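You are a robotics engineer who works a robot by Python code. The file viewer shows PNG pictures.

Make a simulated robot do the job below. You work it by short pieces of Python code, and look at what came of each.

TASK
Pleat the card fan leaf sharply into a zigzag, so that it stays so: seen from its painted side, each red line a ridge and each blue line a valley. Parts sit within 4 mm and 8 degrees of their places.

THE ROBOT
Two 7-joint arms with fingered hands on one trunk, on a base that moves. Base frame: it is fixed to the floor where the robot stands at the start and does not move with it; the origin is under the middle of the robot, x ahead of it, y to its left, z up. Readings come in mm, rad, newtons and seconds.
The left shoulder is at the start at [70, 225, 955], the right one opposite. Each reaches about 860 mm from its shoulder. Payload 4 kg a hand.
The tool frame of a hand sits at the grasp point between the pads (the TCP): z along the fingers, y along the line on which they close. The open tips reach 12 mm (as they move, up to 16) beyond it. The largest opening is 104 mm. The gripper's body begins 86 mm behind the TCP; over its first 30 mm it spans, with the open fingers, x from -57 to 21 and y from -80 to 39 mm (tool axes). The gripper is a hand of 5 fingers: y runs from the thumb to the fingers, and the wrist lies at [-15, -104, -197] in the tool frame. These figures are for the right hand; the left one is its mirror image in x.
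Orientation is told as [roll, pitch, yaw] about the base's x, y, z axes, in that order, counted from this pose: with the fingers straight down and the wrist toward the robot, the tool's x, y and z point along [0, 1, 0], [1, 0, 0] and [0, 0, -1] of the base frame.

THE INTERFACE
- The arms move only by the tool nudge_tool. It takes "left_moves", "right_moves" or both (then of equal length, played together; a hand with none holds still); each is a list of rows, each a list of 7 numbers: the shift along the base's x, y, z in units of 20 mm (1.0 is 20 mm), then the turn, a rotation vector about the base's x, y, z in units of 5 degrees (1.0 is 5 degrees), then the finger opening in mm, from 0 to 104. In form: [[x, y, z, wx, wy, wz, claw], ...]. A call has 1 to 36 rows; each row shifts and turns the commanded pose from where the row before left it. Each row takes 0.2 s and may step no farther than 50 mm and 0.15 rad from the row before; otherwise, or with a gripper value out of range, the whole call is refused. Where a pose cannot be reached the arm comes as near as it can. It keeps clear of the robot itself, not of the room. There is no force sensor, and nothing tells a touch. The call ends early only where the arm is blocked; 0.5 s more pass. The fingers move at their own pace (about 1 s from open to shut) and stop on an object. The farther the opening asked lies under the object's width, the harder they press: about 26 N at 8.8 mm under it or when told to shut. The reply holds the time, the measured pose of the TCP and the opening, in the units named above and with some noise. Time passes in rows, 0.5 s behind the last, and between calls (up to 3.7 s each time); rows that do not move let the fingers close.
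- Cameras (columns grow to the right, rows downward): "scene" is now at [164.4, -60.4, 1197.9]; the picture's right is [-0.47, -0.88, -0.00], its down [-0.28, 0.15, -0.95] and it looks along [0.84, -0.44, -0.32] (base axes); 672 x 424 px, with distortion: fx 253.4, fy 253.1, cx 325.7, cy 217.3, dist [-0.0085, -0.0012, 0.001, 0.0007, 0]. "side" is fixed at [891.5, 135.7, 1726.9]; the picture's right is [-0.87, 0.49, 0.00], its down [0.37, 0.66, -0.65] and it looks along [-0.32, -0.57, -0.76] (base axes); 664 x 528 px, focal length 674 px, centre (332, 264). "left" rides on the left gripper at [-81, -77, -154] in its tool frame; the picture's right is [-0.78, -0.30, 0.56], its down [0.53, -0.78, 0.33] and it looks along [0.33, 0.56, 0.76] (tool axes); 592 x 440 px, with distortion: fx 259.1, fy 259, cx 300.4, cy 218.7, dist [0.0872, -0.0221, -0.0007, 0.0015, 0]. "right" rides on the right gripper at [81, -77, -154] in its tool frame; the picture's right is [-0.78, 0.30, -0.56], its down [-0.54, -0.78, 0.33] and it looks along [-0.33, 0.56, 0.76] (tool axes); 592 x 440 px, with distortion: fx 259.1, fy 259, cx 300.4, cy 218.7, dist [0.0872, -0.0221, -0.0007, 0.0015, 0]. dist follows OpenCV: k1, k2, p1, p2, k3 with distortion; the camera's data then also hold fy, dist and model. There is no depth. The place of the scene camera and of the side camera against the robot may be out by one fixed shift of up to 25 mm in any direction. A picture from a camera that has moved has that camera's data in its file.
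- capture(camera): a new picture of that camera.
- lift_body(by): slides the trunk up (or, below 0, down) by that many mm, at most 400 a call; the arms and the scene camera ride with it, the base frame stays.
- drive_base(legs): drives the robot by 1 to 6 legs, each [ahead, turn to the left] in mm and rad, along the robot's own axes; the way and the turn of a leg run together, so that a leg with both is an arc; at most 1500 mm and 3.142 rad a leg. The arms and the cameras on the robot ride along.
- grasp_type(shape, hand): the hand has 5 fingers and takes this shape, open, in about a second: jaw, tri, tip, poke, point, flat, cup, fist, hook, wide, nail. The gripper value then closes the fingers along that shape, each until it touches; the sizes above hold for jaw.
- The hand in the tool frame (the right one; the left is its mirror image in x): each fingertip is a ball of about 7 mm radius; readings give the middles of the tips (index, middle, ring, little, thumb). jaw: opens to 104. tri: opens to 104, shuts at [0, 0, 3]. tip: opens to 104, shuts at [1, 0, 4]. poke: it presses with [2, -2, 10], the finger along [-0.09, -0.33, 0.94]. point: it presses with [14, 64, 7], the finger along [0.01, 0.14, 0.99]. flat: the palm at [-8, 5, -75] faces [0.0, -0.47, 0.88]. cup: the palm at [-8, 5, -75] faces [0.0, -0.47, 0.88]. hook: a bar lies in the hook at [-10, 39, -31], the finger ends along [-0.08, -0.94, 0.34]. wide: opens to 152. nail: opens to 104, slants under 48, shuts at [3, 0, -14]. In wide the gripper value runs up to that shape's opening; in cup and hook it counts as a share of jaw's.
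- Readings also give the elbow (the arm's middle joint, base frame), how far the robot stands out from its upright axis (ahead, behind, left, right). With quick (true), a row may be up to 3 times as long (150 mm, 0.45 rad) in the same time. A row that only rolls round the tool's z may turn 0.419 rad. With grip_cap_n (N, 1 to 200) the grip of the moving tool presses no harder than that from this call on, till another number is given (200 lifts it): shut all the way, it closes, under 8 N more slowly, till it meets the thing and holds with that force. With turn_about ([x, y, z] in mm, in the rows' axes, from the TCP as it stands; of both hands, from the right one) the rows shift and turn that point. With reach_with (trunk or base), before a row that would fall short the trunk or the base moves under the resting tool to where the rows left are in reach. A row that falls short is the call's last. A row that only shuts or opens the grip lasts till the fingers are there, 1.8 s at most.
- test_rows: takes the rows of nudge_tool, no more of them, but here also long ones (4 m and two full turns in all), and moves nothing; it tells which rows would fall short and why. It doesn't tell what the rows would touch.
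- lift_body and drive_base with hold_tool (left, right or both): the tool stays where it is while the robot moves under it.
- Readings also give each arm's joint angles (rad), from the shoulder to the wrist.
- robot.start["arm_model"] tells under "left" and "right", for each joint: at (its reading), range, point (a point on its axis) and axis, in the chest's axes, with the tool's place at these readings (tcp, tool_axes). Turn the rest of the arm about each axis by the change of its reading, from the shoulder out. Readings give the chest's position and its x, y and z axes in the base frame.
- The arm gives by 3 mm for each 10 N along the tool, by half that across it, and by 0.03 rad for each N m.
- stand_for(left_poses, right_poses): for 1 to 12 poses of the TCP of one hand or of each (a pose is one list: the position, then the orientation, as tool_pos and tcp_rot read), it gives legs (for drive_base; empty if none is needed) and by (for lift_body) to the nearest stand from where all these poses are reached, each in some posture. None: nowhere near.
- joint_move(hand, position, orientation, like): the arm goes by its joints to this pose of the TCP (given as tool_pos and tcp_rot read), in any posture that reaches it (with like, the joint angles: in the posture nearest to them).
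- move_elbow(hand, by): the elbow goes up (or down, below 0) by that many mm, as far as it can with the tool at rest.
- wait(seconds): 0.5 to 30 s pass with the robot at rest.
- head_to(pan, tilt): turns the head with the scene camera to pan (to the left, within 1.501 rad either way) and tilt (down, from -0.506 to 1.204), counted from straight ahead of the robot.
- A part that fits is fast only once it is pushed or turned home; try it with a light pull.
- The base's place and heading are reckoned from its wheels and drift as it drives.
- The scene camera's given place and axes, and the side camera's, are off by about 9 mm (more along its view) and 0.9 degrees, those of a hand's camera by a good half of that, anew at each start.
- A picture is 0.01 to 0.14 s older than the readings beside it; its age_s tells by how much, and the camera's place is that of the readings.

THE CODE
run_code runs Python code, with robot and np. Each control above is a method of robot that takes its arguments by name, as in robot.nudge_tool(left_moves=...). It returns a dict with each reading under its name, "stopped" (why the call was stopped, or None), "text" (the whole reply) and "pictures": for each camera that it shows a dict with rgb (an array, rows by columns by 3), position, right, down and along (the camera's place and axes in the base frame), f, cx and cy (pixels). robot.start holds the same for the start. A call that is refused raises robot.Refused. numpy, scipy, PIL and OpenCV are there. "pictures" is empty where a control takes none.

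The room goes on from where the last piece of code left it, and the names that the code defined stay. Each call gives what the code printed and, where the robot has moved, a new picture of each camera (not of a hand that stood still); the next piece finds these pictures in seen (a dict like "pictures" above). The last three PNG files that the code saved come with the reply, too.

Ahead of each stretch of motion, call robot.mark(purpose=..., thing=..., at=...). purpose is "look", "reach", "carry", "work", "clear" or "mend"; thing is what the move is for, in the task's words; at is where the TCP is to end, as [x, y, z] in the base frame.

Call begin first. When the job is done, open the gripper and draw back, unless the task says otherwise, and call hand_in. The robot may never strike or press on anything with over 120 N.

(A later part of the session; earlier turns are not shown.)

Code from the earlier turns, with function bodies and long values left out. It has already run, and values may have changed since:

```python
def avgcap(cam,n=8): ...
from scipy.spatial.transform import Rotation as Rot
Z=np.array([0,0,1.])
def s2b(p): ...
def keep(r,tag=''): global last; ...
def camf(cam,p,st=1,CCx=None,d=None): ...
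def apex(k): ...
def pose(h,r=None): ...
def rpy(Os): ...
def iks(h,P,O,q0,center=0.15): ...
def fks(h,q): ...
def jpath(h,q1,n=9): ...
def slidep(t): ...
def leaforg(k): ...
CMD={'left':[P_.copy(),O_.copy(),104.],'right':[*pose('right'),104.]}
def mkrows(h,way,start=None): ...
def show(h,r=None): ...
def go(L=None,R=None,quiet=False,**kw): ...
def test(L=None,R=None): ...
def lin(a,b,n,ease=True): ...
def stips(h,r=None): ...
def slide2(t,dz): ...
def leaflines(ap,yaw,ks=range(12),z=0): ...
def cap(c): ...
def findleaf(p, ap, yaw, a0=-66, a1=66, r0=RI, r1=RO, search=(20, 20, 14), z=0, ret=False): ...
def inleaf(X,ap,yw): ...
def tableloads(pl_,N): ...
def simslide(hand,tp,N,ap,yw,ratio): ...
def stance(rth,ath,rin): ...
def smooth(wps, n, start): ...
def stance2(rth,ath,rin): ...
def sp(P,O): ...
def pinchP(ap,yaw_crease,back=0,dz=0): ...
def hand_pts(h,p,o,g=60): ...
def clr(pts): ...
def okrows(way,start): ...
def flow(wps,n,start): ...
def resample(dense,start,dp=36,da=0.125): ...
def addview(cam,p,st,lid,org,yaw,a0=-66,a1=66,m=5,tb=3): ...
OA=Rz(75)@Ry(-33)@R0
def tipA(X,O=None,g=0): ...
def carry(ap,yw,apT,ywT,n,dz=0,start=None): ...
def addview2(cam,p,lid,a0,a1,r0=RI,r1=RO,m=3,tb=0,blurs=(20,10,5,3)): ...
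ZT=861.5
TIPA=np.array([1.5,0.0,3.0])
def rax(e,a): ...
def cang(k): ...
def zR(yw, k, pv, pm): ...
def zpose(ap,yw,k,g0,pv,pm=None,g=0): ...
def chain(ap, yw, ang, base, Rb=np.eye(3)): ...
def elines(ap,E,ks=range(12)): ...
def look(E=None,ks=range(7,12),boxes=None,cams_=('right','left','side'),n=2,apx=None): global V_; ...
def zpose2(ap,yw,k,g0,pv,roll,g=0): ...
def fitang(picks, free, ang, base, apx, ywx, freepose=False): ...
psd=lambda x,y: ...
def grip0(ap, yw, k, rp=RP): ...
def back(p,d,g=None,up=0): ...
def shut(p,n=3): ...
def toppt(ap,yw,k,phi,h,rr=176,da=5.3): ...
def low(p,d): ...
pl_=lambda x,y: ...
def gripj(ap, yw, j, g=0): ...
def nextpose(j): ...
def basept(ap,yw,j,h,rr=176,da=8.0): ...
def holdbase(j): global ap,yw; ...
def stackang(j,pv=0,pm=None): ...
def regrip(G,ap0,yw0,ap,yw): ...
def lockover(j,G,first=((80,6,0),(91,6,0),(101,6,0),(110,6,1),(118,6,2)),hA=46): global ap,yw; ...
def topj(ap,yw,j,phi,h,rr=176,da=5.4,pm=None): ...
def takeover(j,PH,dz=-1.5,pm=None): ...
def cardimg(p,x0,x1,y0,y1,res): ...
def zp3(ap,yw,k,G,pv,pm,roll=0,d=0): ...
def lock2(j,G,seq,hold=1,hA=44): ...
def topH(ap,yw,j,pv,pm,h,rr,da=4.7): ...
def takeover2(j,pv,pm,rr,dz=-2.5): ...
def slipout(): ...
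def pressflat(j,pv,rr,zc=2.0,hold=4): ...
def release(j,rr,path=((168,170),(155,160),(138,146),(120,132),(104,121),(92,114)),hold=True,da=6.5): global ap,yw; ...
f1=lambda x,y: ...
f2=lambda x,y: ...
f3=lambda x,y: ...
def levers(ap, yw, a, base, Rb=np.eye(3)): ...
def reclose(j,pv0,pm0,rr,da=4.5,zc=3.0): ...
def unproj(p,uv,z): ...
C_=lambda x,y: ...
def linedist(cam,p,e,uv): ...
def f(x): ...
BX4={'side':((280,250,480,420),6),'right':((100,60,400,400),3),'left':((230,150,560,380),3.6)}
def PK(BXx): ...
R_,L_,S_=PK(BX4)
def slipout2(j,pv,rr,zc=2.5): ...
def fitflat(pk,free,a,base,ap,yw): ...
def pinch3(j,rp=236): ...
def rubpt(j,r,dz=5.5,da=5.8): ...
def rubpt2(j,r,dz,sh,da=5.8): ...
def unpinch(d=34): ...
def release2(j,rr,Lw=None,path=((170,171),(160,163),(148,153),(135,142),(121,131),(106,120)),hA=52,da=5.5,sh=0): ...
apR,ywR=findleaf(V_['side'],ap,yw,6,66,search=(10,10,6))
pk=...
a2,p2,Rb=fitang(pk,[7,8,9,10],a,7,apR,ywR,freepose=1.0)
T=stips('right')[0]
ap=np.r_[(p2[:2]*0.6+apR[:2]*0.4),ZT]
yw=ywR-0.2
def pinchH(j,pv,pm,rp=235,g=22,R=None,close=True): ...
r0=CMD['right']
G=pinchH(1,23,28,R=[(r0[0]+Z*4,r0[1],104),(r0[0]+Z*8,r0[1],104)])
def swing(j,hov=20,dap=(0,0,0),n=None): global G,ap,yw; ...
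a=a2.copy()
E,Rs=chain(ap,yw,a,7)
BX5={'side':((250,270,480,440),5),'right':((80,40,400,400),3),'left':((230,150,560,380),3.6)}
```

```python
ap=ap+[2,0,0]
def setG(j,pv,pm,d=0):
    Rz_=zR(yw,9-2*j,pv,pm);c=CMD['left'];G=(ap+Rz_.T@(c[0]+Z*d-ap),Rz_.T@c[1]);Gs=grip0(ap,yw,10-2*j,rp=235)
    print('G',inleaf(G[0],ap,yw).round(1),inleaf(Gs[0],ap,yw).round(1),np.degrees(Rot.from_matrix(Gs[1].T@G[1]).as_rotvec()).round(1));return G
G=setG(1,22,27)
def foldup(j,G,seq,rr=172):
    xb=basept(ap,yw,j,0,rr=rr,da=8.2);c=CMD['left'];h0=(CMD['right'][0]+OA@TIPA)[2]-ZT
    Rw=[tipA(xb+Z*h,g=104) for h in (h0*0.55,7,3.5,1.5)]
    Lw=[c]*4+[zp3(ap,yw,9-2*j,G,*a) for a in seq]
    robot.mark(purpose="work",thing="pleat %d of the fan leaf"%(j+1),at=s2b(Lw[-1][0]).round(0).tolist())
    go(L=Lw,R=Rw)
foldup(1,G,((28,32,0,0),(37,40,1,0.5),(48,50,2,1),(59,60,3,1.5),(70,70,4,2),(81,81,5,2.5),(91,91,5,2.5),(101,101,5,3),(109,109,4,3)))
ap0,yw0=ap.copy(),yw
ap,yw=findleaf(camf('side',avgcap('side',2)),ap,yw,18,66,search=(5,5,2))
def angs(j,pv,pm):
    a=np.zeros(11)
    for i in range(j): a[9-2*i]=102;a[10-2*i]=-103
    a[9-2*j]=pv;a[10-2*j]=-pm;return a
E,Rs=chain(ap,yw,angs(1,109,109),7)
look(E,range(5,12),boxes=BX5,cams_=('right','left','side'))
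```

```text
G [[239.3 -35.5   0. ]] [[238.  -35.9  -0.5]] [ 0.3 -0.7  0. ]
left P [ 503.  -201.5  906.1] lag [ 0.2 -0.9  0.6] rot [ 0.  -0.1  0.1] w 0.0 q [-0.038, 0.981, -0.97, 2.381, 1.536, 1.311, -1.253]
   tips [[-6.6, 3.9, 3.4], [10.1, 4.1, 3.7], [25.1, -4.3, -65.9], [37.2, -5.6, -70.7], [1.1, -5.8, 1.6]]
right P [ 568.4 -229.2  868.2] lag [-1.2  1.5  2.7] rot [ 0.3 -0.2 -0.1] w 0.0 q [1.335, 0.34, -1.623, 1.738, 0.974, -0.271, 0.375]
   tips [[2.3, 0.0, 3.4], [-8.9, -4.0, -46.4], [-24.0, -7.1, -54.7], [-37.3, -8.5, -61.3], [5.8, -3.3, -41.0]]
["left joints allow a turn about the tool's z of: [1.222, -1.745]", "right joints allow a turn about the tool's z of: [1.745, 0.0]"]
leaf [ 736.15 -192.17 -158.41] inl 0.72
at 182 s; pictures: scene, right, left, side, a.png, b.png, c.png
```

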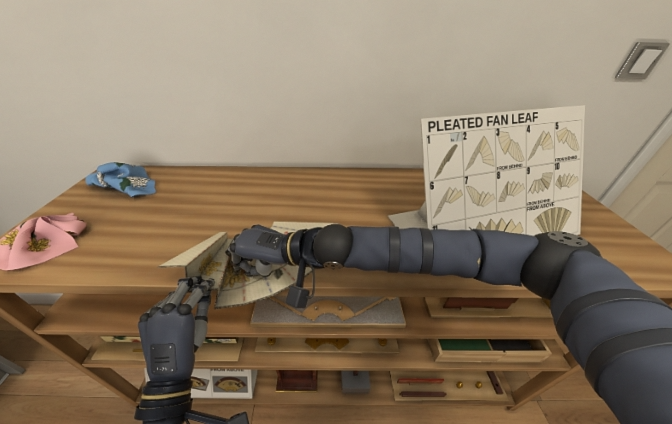

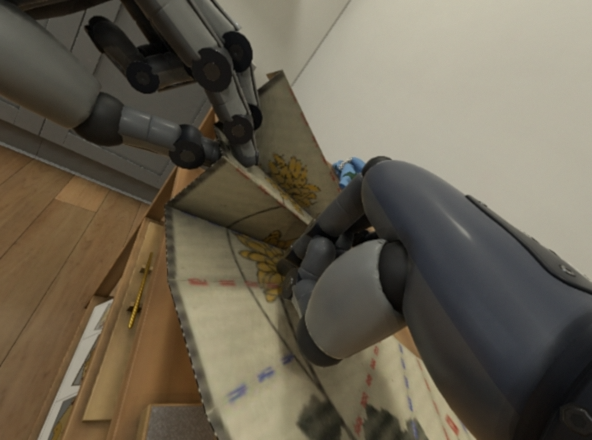

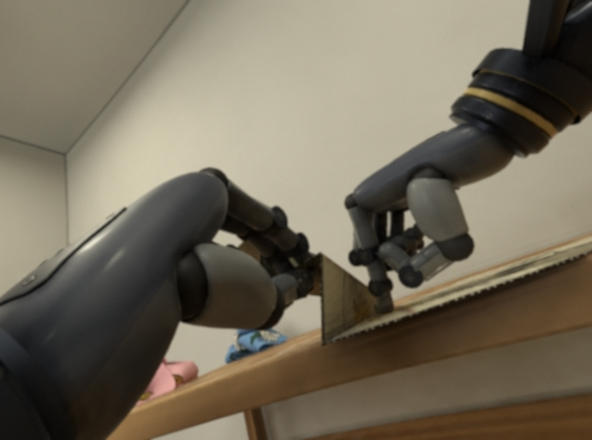

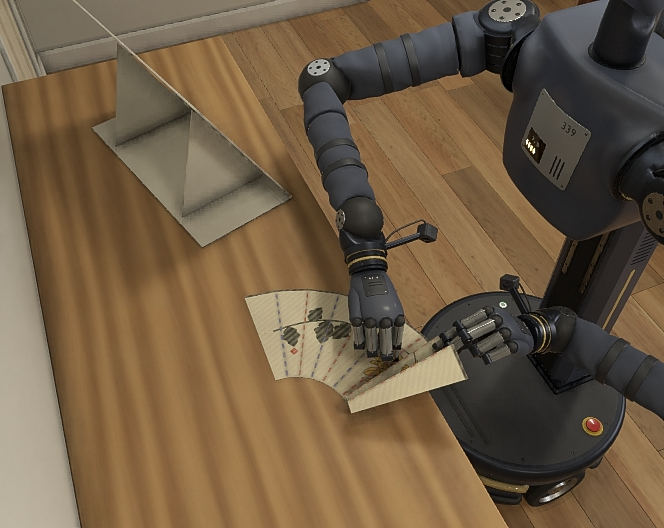

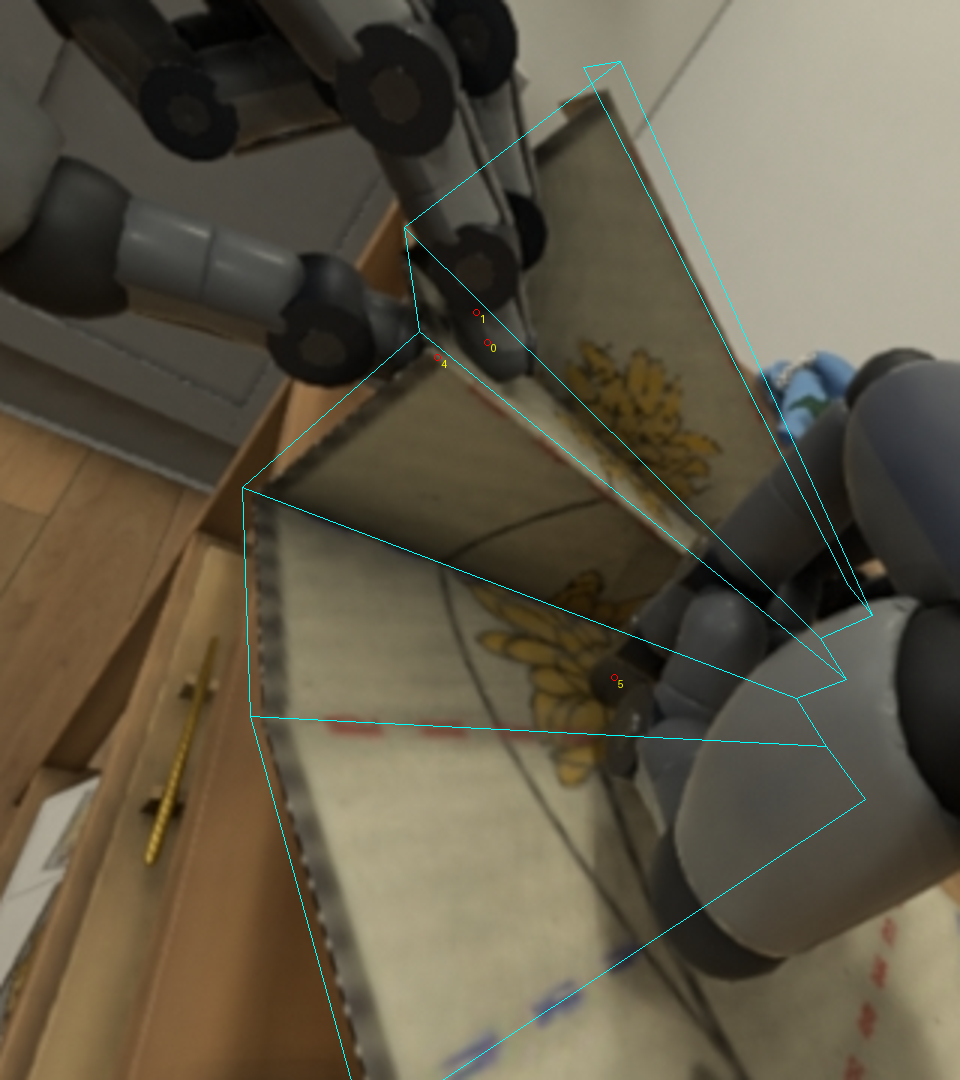

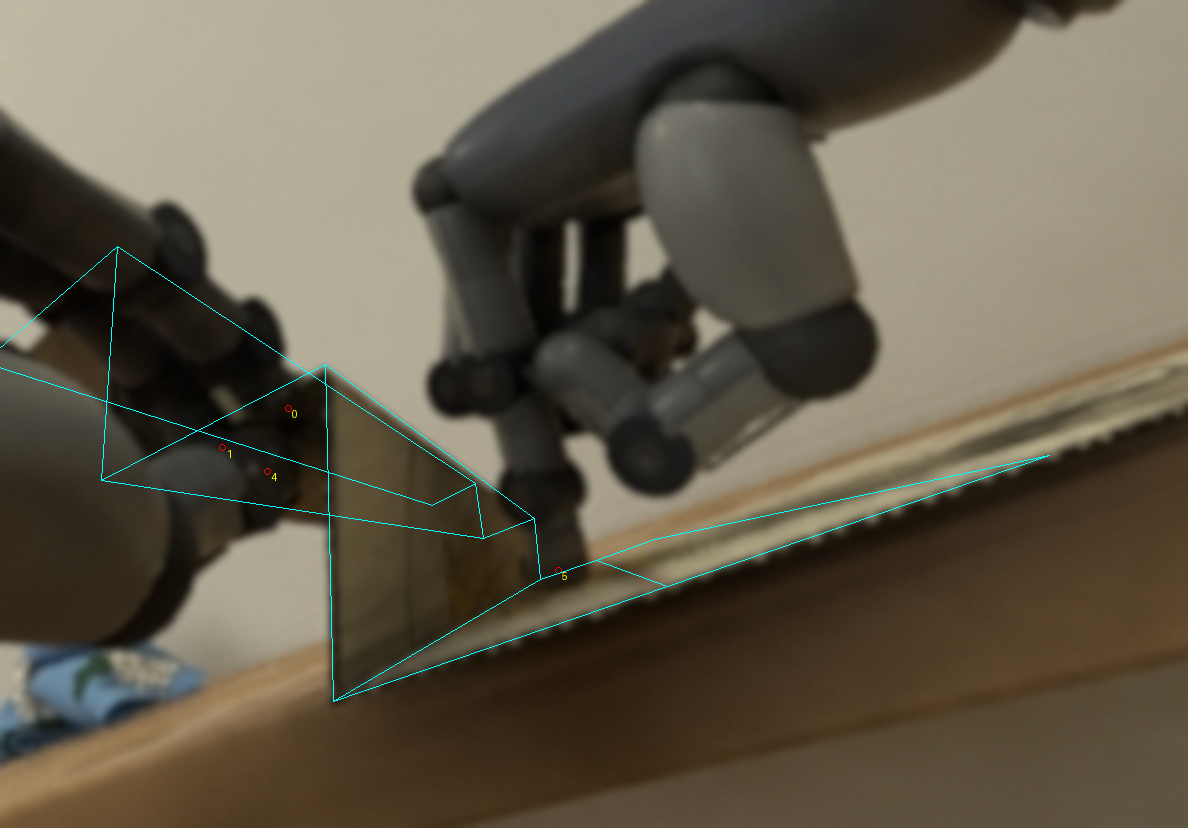

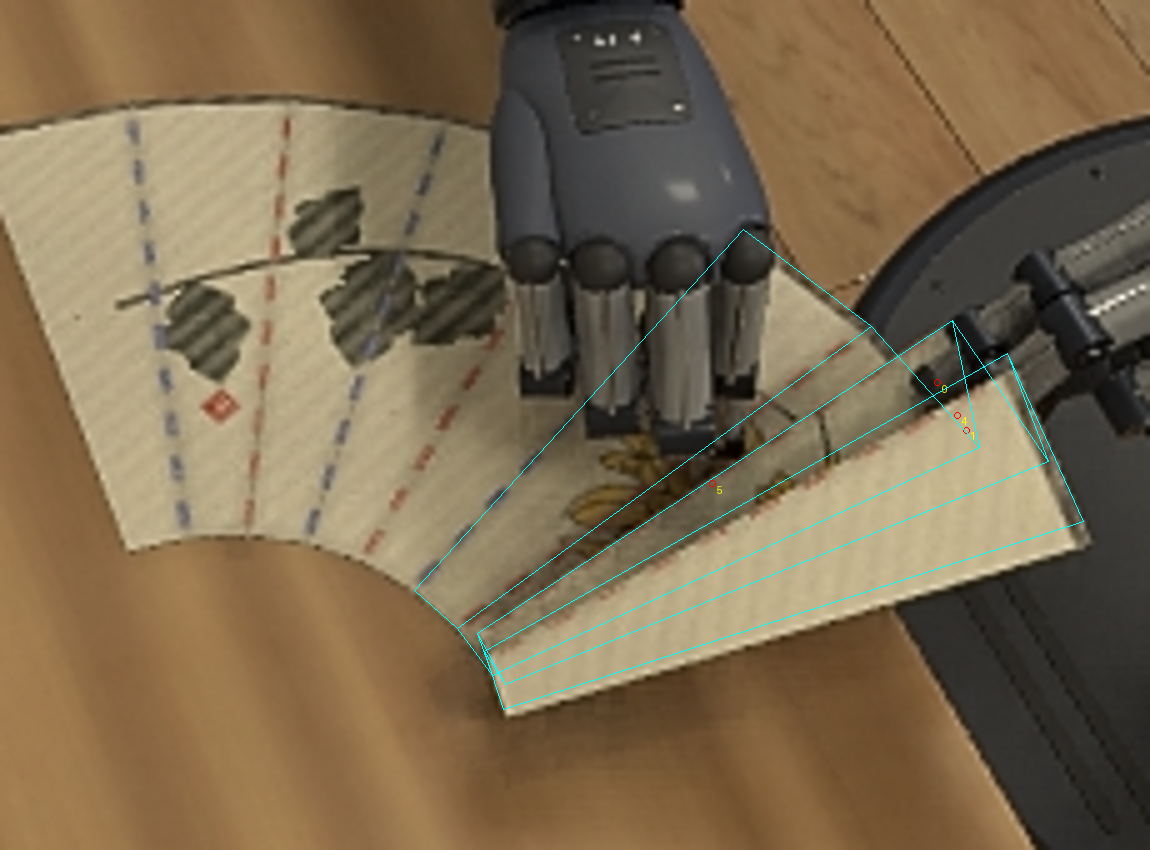

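```python
ap=ap+[1.5,0,0]
G=setG(1,110,114,2.5)
lock2(1,G,((115,117,0,3),(121,121,0,3),(128,126,0,2.3),(134,131,0,1.4),(140,136,0,0.5)))
ap,yw=findleaf(camf('side',avgcap('side',2)),ap,yw,18,66,search=(5,5,2));ap=ap+[1.5,0,0]
E,Rs=chain(ap,yw,angs(1,139,135),7)
look(E,range(5,12),boxes=BX5,cams_=('right','left','side'))
```

```text
G [[239.6 -35.6   1.4]] [[238.  -35.9  -0.5]] [ 0.9 -1.6  0.2]
left P [ 502.3 -221.8  897.1] lag [-0.3  0.2  1. ] rot [0.1 0.1 0.2] w 0.0 q [-0.003, 0.878, -1.031, 2.32, 1.452, 1.307, -1.44]
   tips [[-6.6, 3.9, 3.4], [10.1, 4.1, 3.7], [25.1, -4.3, -65.9], [37.2, -5.6, -70.7], [0.0, -5.1, 1.8]]
right P [ 571.6 -244.6  910.5] lag [-0.6  1.8  1. ] rot [ 0.2 -0.1 -0.1] w 0.0 q [1.457, 0.389, -1.642, 1.792, 1.098, -0.276, 0.367]
   tips [[2.2, 0.8, 2.6], [-8.9, -4.0, -46.4], [-24.0, -7.1, -54.7], [-37.3, -8.5, -61.3], [5.8, -3.3, -41.0]]
["left joints allow a turn about the tool's z of: [1.047, -2.269]", "right joints allow a turn about the tool's z of: [2.793, 0.0]"]
leaf [ 735.95 -193.12 -157.67] inl 0.65
at 183 s; pictures: scene, right, left, side, a.png, b.png, c.png
```

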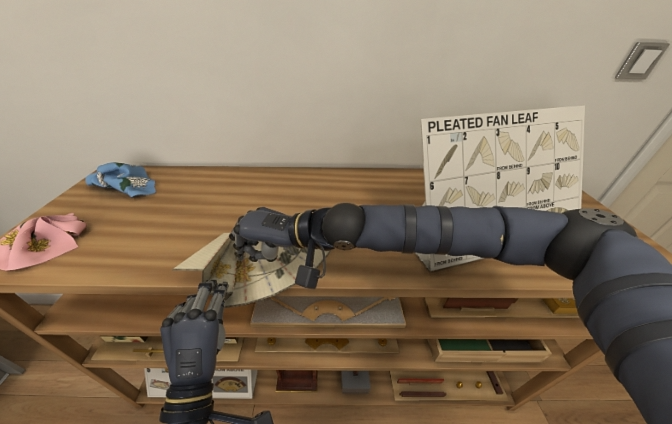

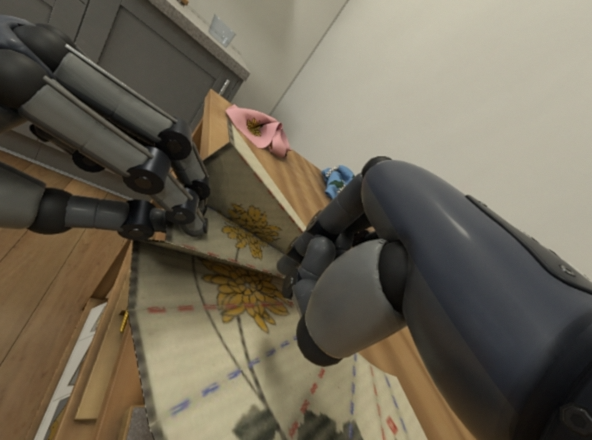

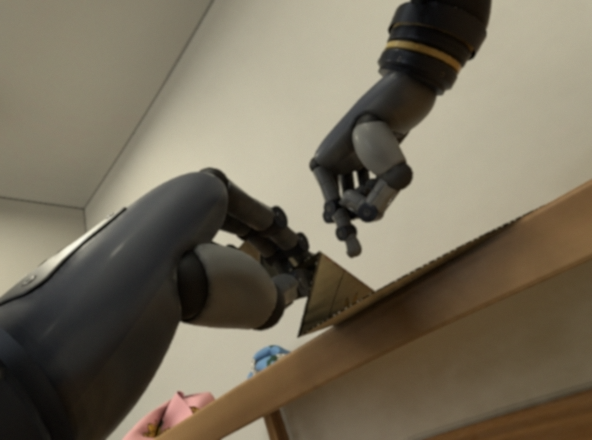

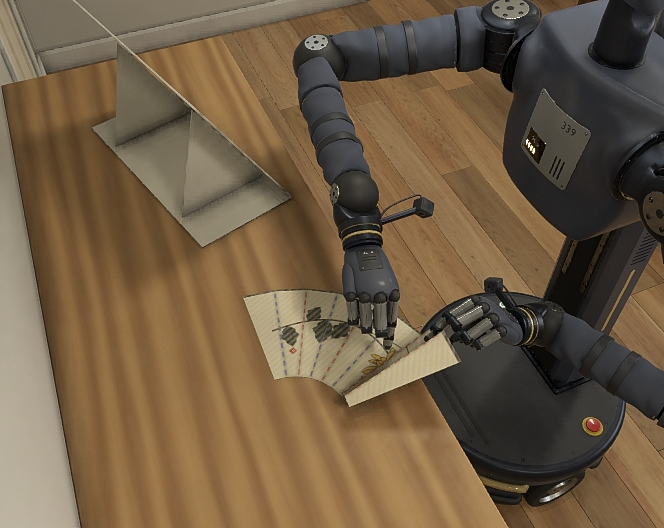

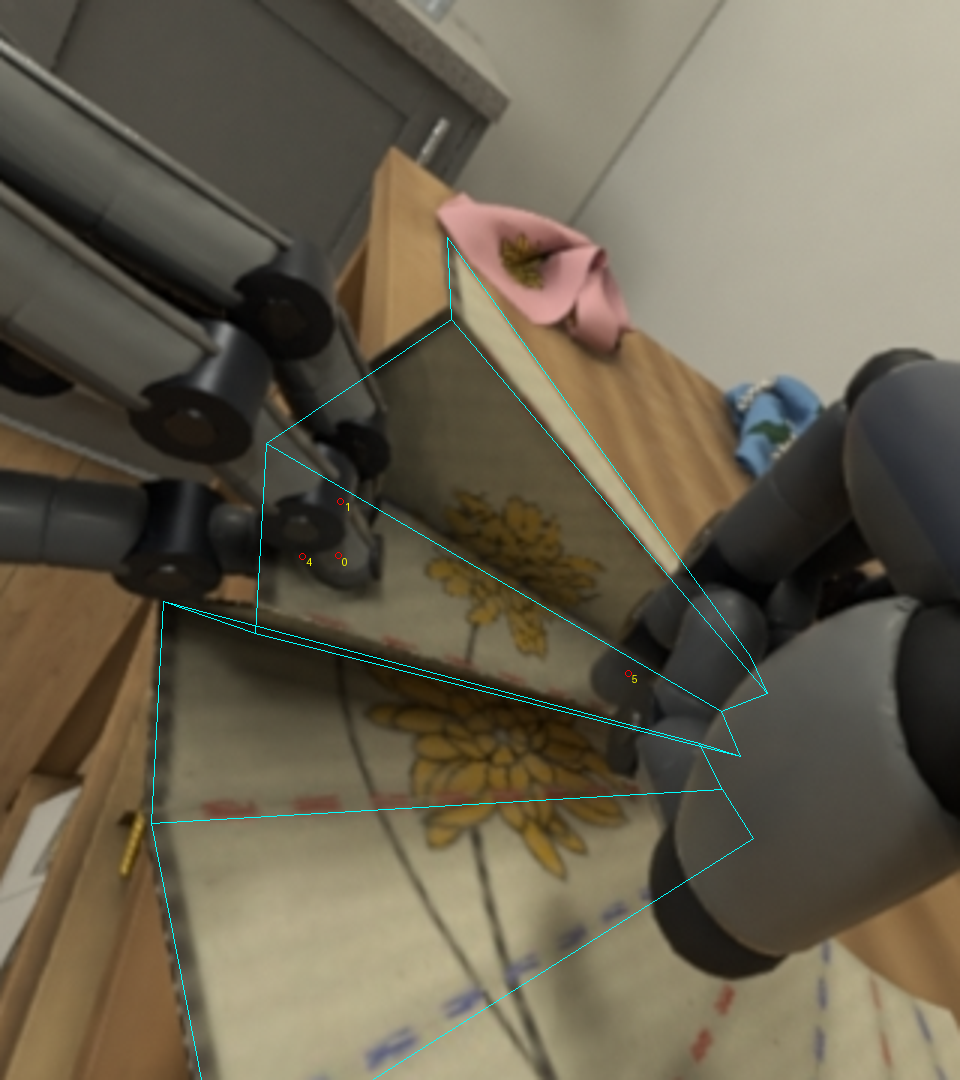

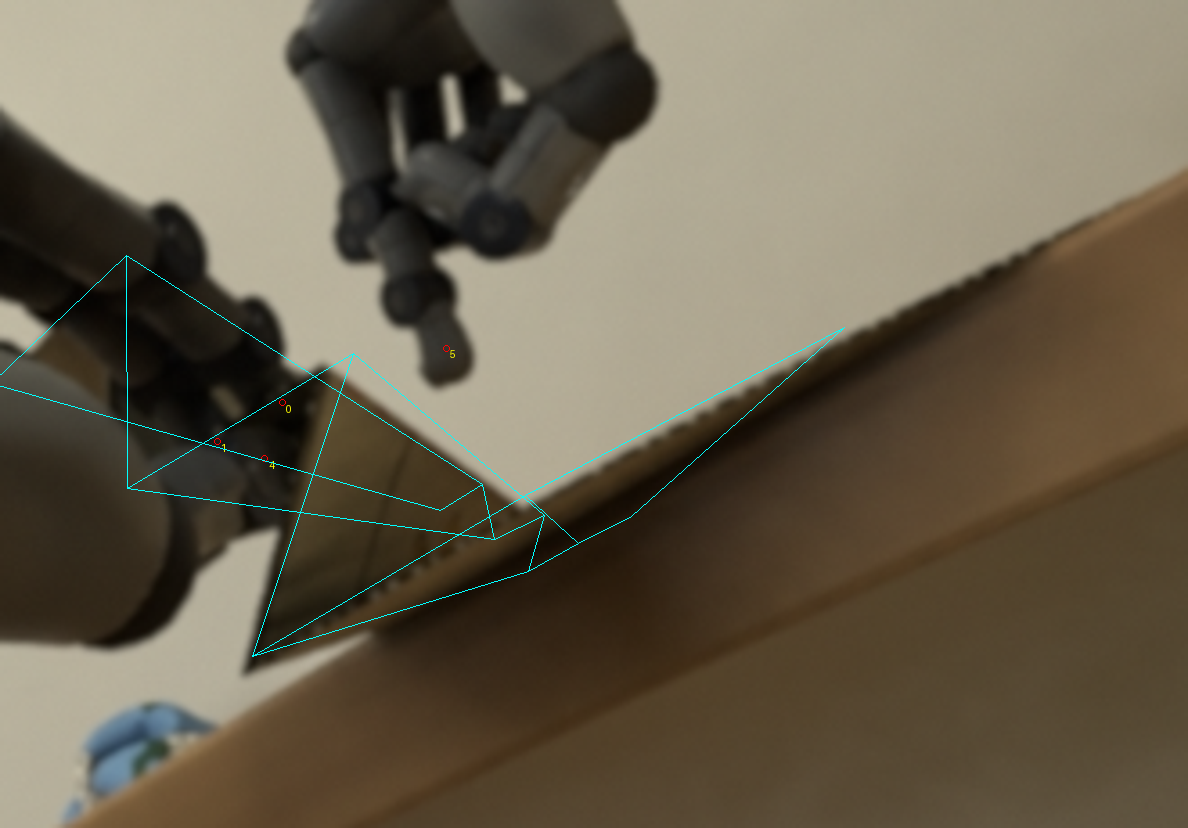

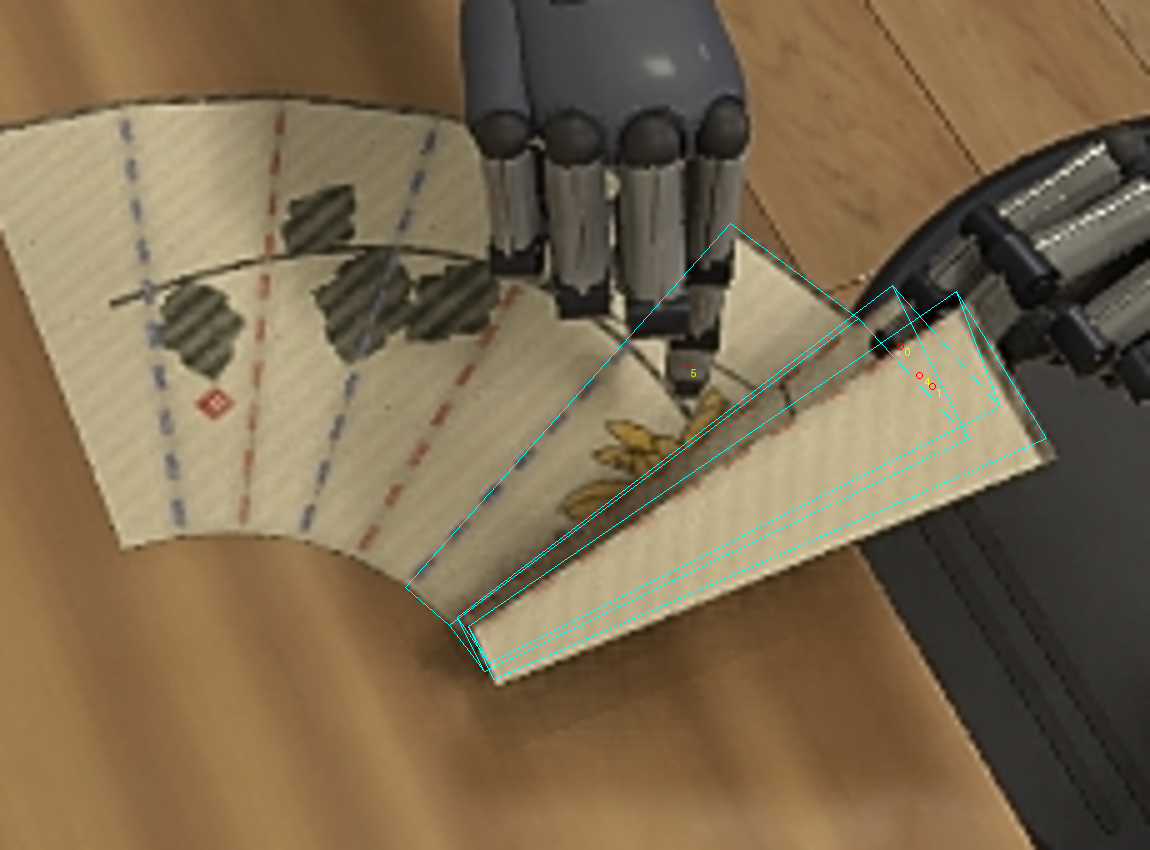

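```python
takeover2(1,135.5,132,172)
slipout2(1,139,172)
ap,yw=findleaf(camf('side',avgcap('side',2)),ap,yw,18,66,search=(10,10,4));ap=ap+[1.5,0,0]
print(inleaf(stips('right'),ap,yw)[0].round(1))
E,Rs=chain(ap,yw,angs(1,172,172),7)
look(E,range(5,12),boxes=BX5,cams_=('right','left','side'))
```

```text
top [[170.  -14.1  27. ]]
right P [ 570.3 -217.4  893.4] lag [0.1 2.  2.4] rot [ 0.1 -0.1 -0.3] w 0.0 q [1.384, 0.311, -1.606, 1.731, 1.009, -0.304, 0.394]
   tips [[1.9, -0.5, 3.5], [-8.9, -4.0, -46.4], [-24.0, -7.1, -54.7], [-37.3, -8.5, -61.3], [5.8, -3.3, -41.0]]
["right joints allow a turn about the tool's z of: [1.745, 0.0]"]
left P [ 468.1 -242.6  863.9] lag [0.1 0.2 0.4] rot [ 0.1 -0.4  0.1] w 21.0 q [-0.063, 0.691, -1.103, 2.094, 1.134, 1.489, -1.342]
   tips [[-8.1, 18.7, 3.5], [7.6, 17.8, 4.3], [25.4, -7.0, -54.9], [37.1, -8.1, -61.9], [0.3, -18.0, 2.8]]
right P [ 569.5 -227.5  871.3] lag [-0.6  0.4  4.8] rot [ 0.7 -0.2 -0.1] w 0.0 q [1.34, 0.333, -1.621, 1.73, 0.981, -0.269, 0.374]
   tips [[2.2, 1.4, 3.7], [-8.9, -4.0, -46.4], [-24.0, -7.1, -54.7], [-37.3, -8.5, -61.3], [5.8, -3.3, -41.0]]
["left joints allow a turn about the tool's z of: [1.396, -2.269]", "right joints allow a turn about the tool's z of: [1.745, 0.0]"]
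[172.  -12.    7.5]
leaf [ 736.66 -193.62 -158.33] inl 0.72
[172.6 -11.6   7.5]
at 188 s; pictures: scene, right, left, side, a.png, b.png, c.png
```

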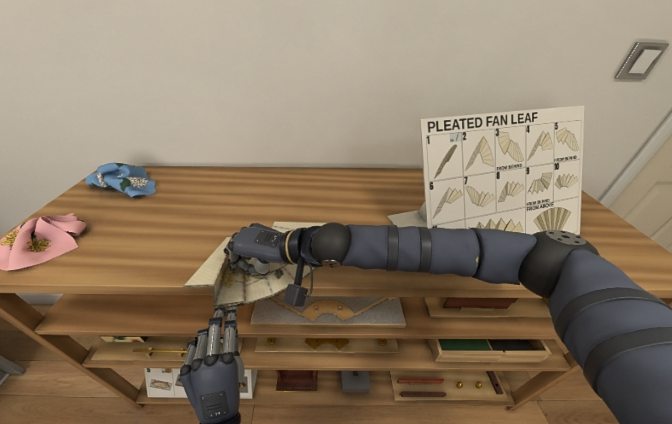

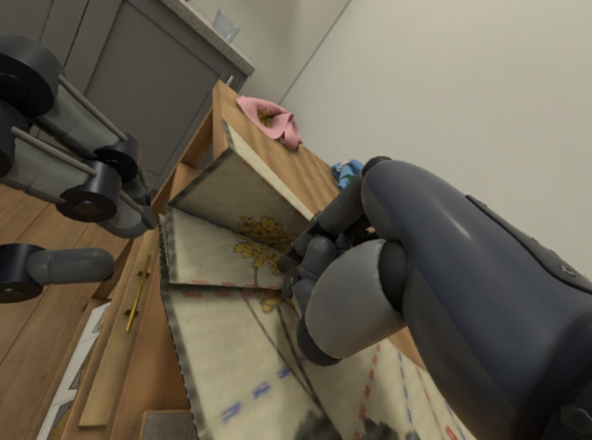

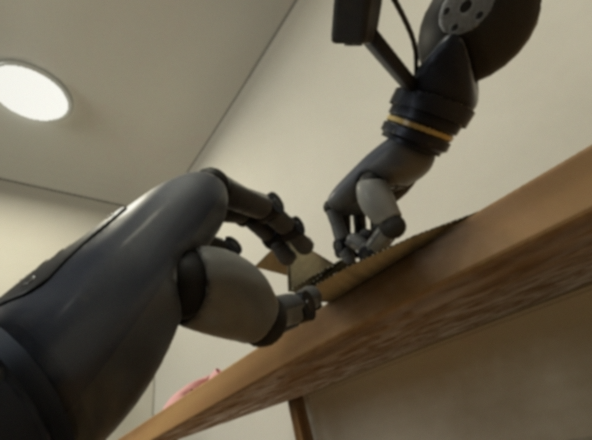

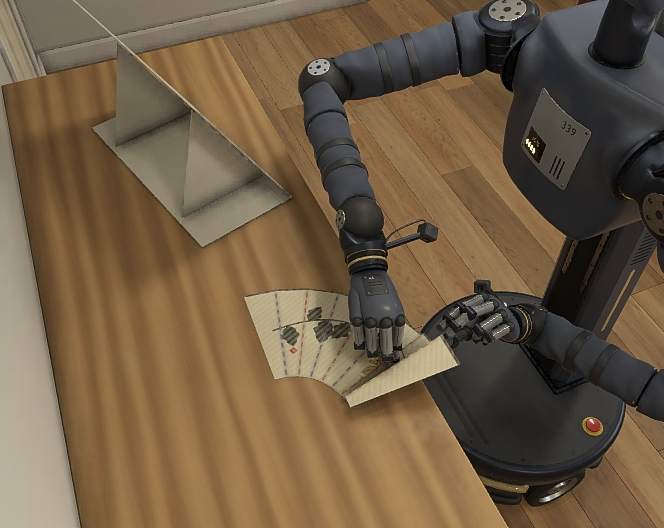

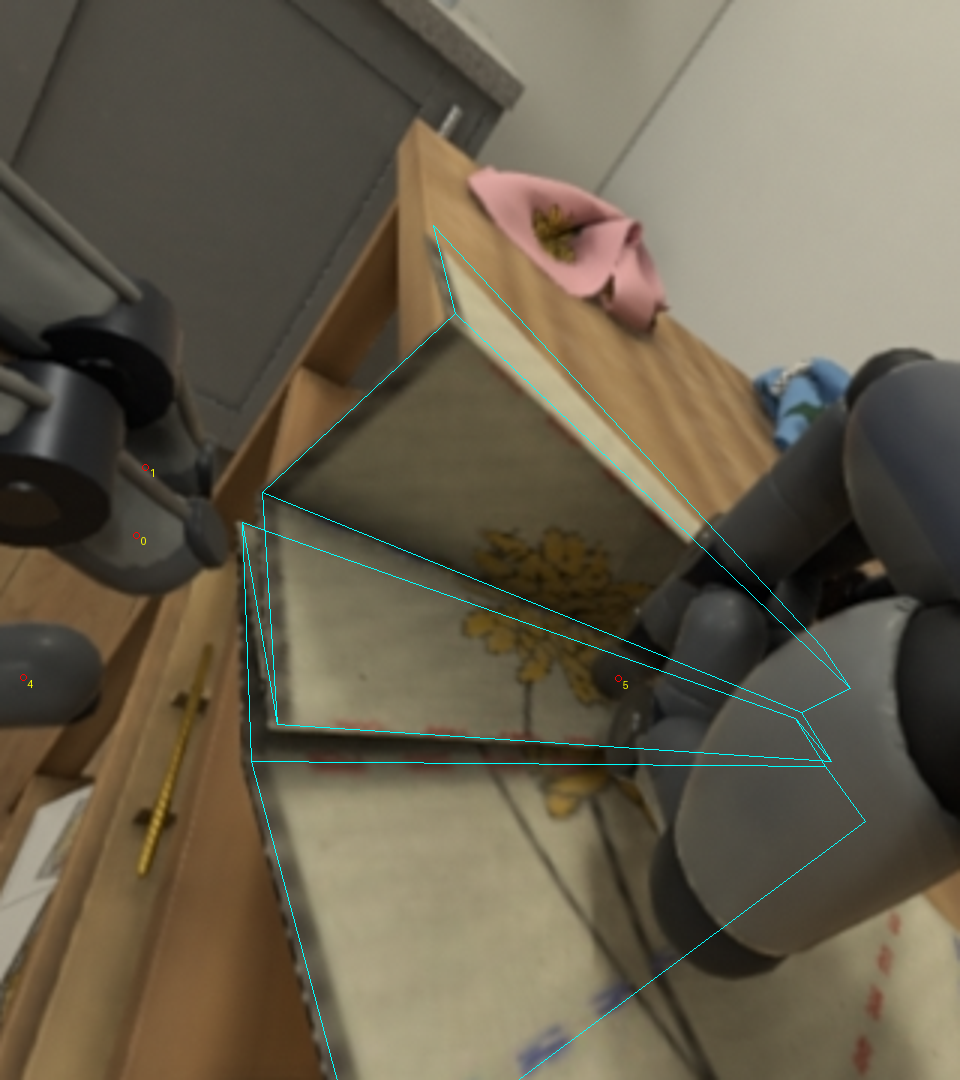

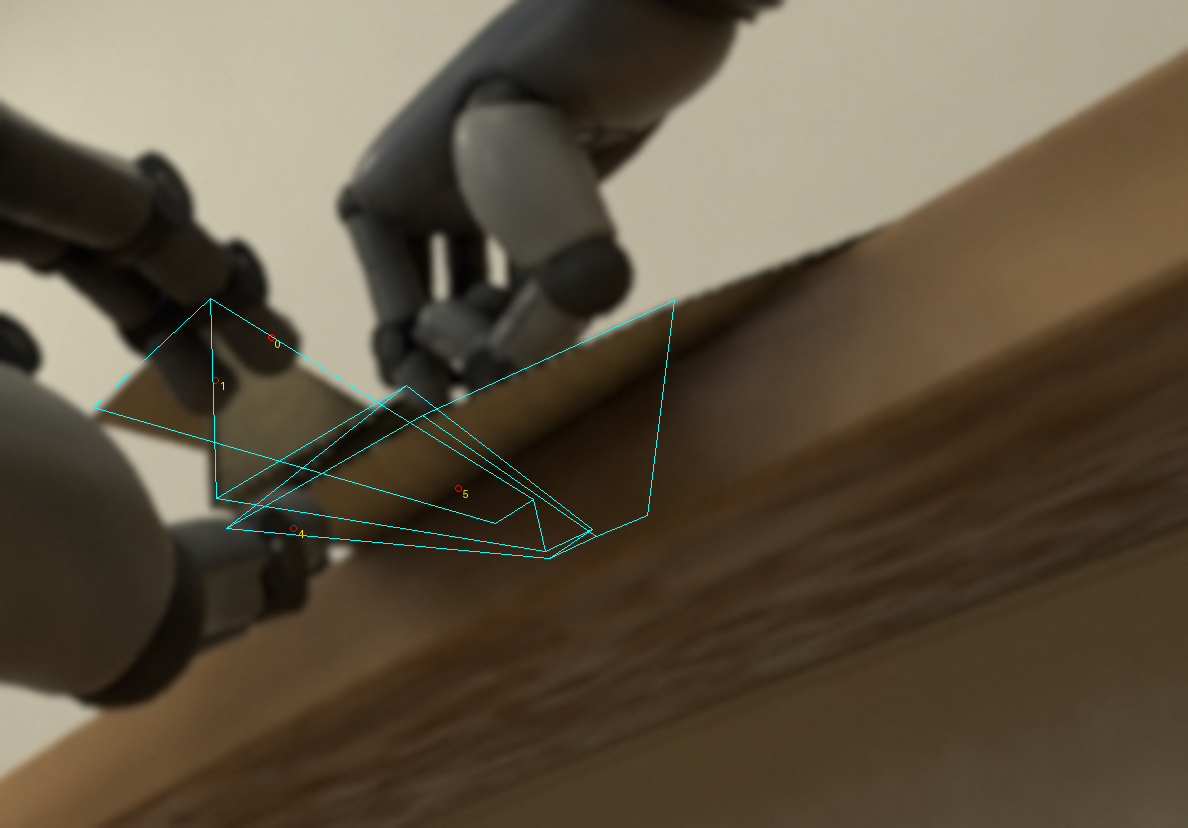

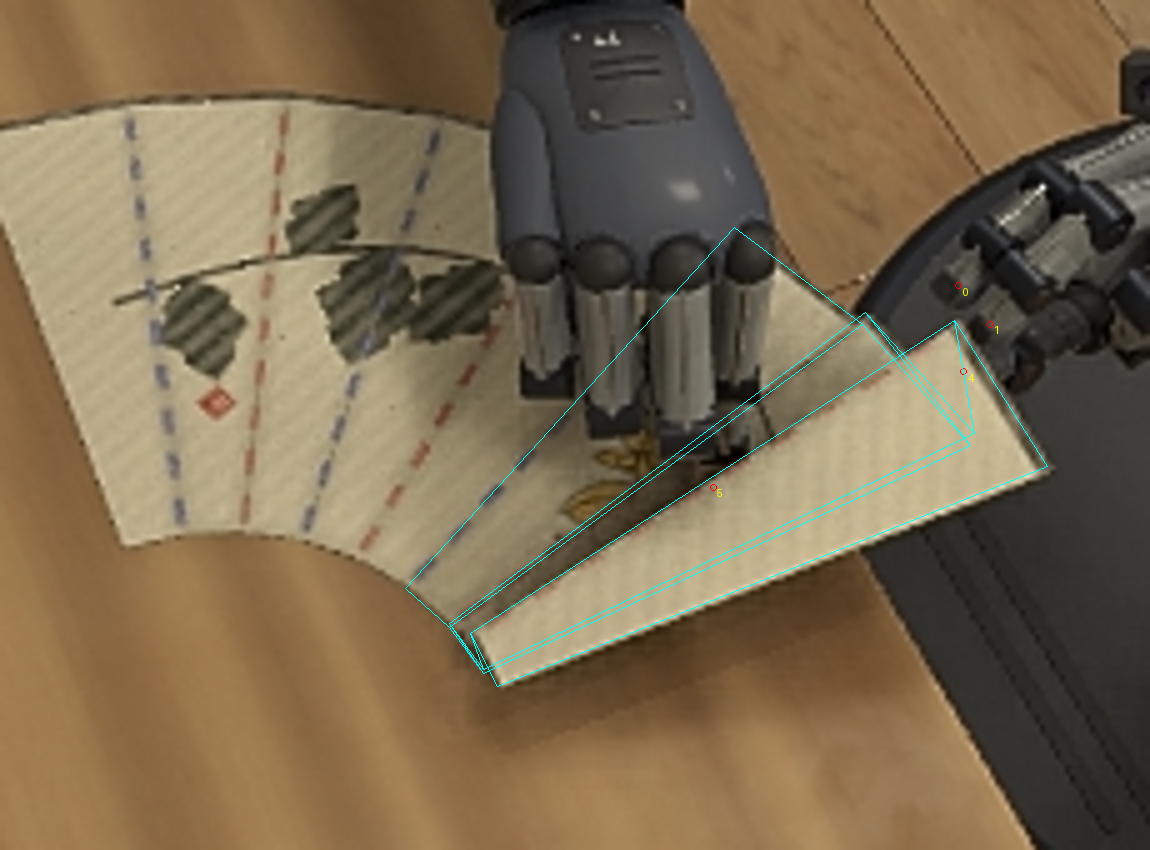

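```python
def rub(j,r0,rin=96,rout=202,rend=172):
    rs=list(np.linspace(r0,rout,5)[1:])+list(np.linspace(rout,rin,14))
    Rw=[rubpt2(j,r,6.5,s_,5.0) for r,s_ in zip(rs,[3,4.5,5.5]+[6]*99)]+[rubpt2(j,r,7.0,6,5.0) for r in np.linspace(rin,rend,10)]
    robot.mark(purpose="work",thing="creases of pleat %d"%(j+1),at=s2b(Rw[-1][0]).round(0).tolist())
    go(R=Rw);print(inleaf(stips('right'),ap,yw)[0].round(1),inleaf(stips('left'),ap,yw)[[0,1,4]].round(1),last['left_grip_width'])
print(inleaf(CMD['right'][0]+OA@TIPA,ap,yw),inleaf(rubpt2(1,172,6.5,6,5.0)[0]+OA@TIPA,ap,yw))
pinch3(1)
ok=6<last['left_grip_width']<12
if ok: rub(1,172)
look(E,range(5,12),boxes=BX5,cams_=('right','left','side'))
```

```text
[[172.10492827 -10.82842959   2.5       ]] [[172.20923833  -9.00363859   3.16440678]]
left P [ 502.9 -233.   864.8] lag [0.3 1.2 1.3] rot [ 0.1  0.1 -0.1] w 11.4 q [0.01, 0.709, -1.072, 2.061, 1.222, 1.445, -1.297]
   tips [[-6.9, 9.4, 2.1], [8.3, 8.6, 0.8], [24.8, -5.0, -64.1], [37.2, -6.4, -69.5], [-1.4, -9.2, 0.8]]
["left joints allow a turn about the tool's z of: [1.571, -2.618]"]
[[236.5 -10.5  12.7]
 [237.9 -14.2  11.9]
 [303.7 -16.8  -1.6]
 [310.3 -19.   -3. ]
 [237.7 -11.8  -5.9]]
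right P [ 572.3 -231.6  871.6] lag [1.2 1.8 4.9] rot [ 0.5 -0.4 -0.3] w 0.0 q [1.353, 0.346, -1.634, 1.735, 0.983, -0.258, 0.38]
   tips [[2.1, 3.0, 3.7], [-8.9, -4.0, -46.4], [-24.0, -7.1, -54.7], [-37.3, -8.5, -61.3], [5.8, -3.3, -41.0]]
["right joints allow a turn about the tool's z of: [1.745, 0.0]"]
[169.9 -10.5   8.7] [[237.4  -9.9  12.6]
 [237.8 -14.3  11.6]
 [239.2 -11.8  -6.9]] 9.9
at 198 s; pictures: scene, right, left, side, a.png, b.png, c.png
```

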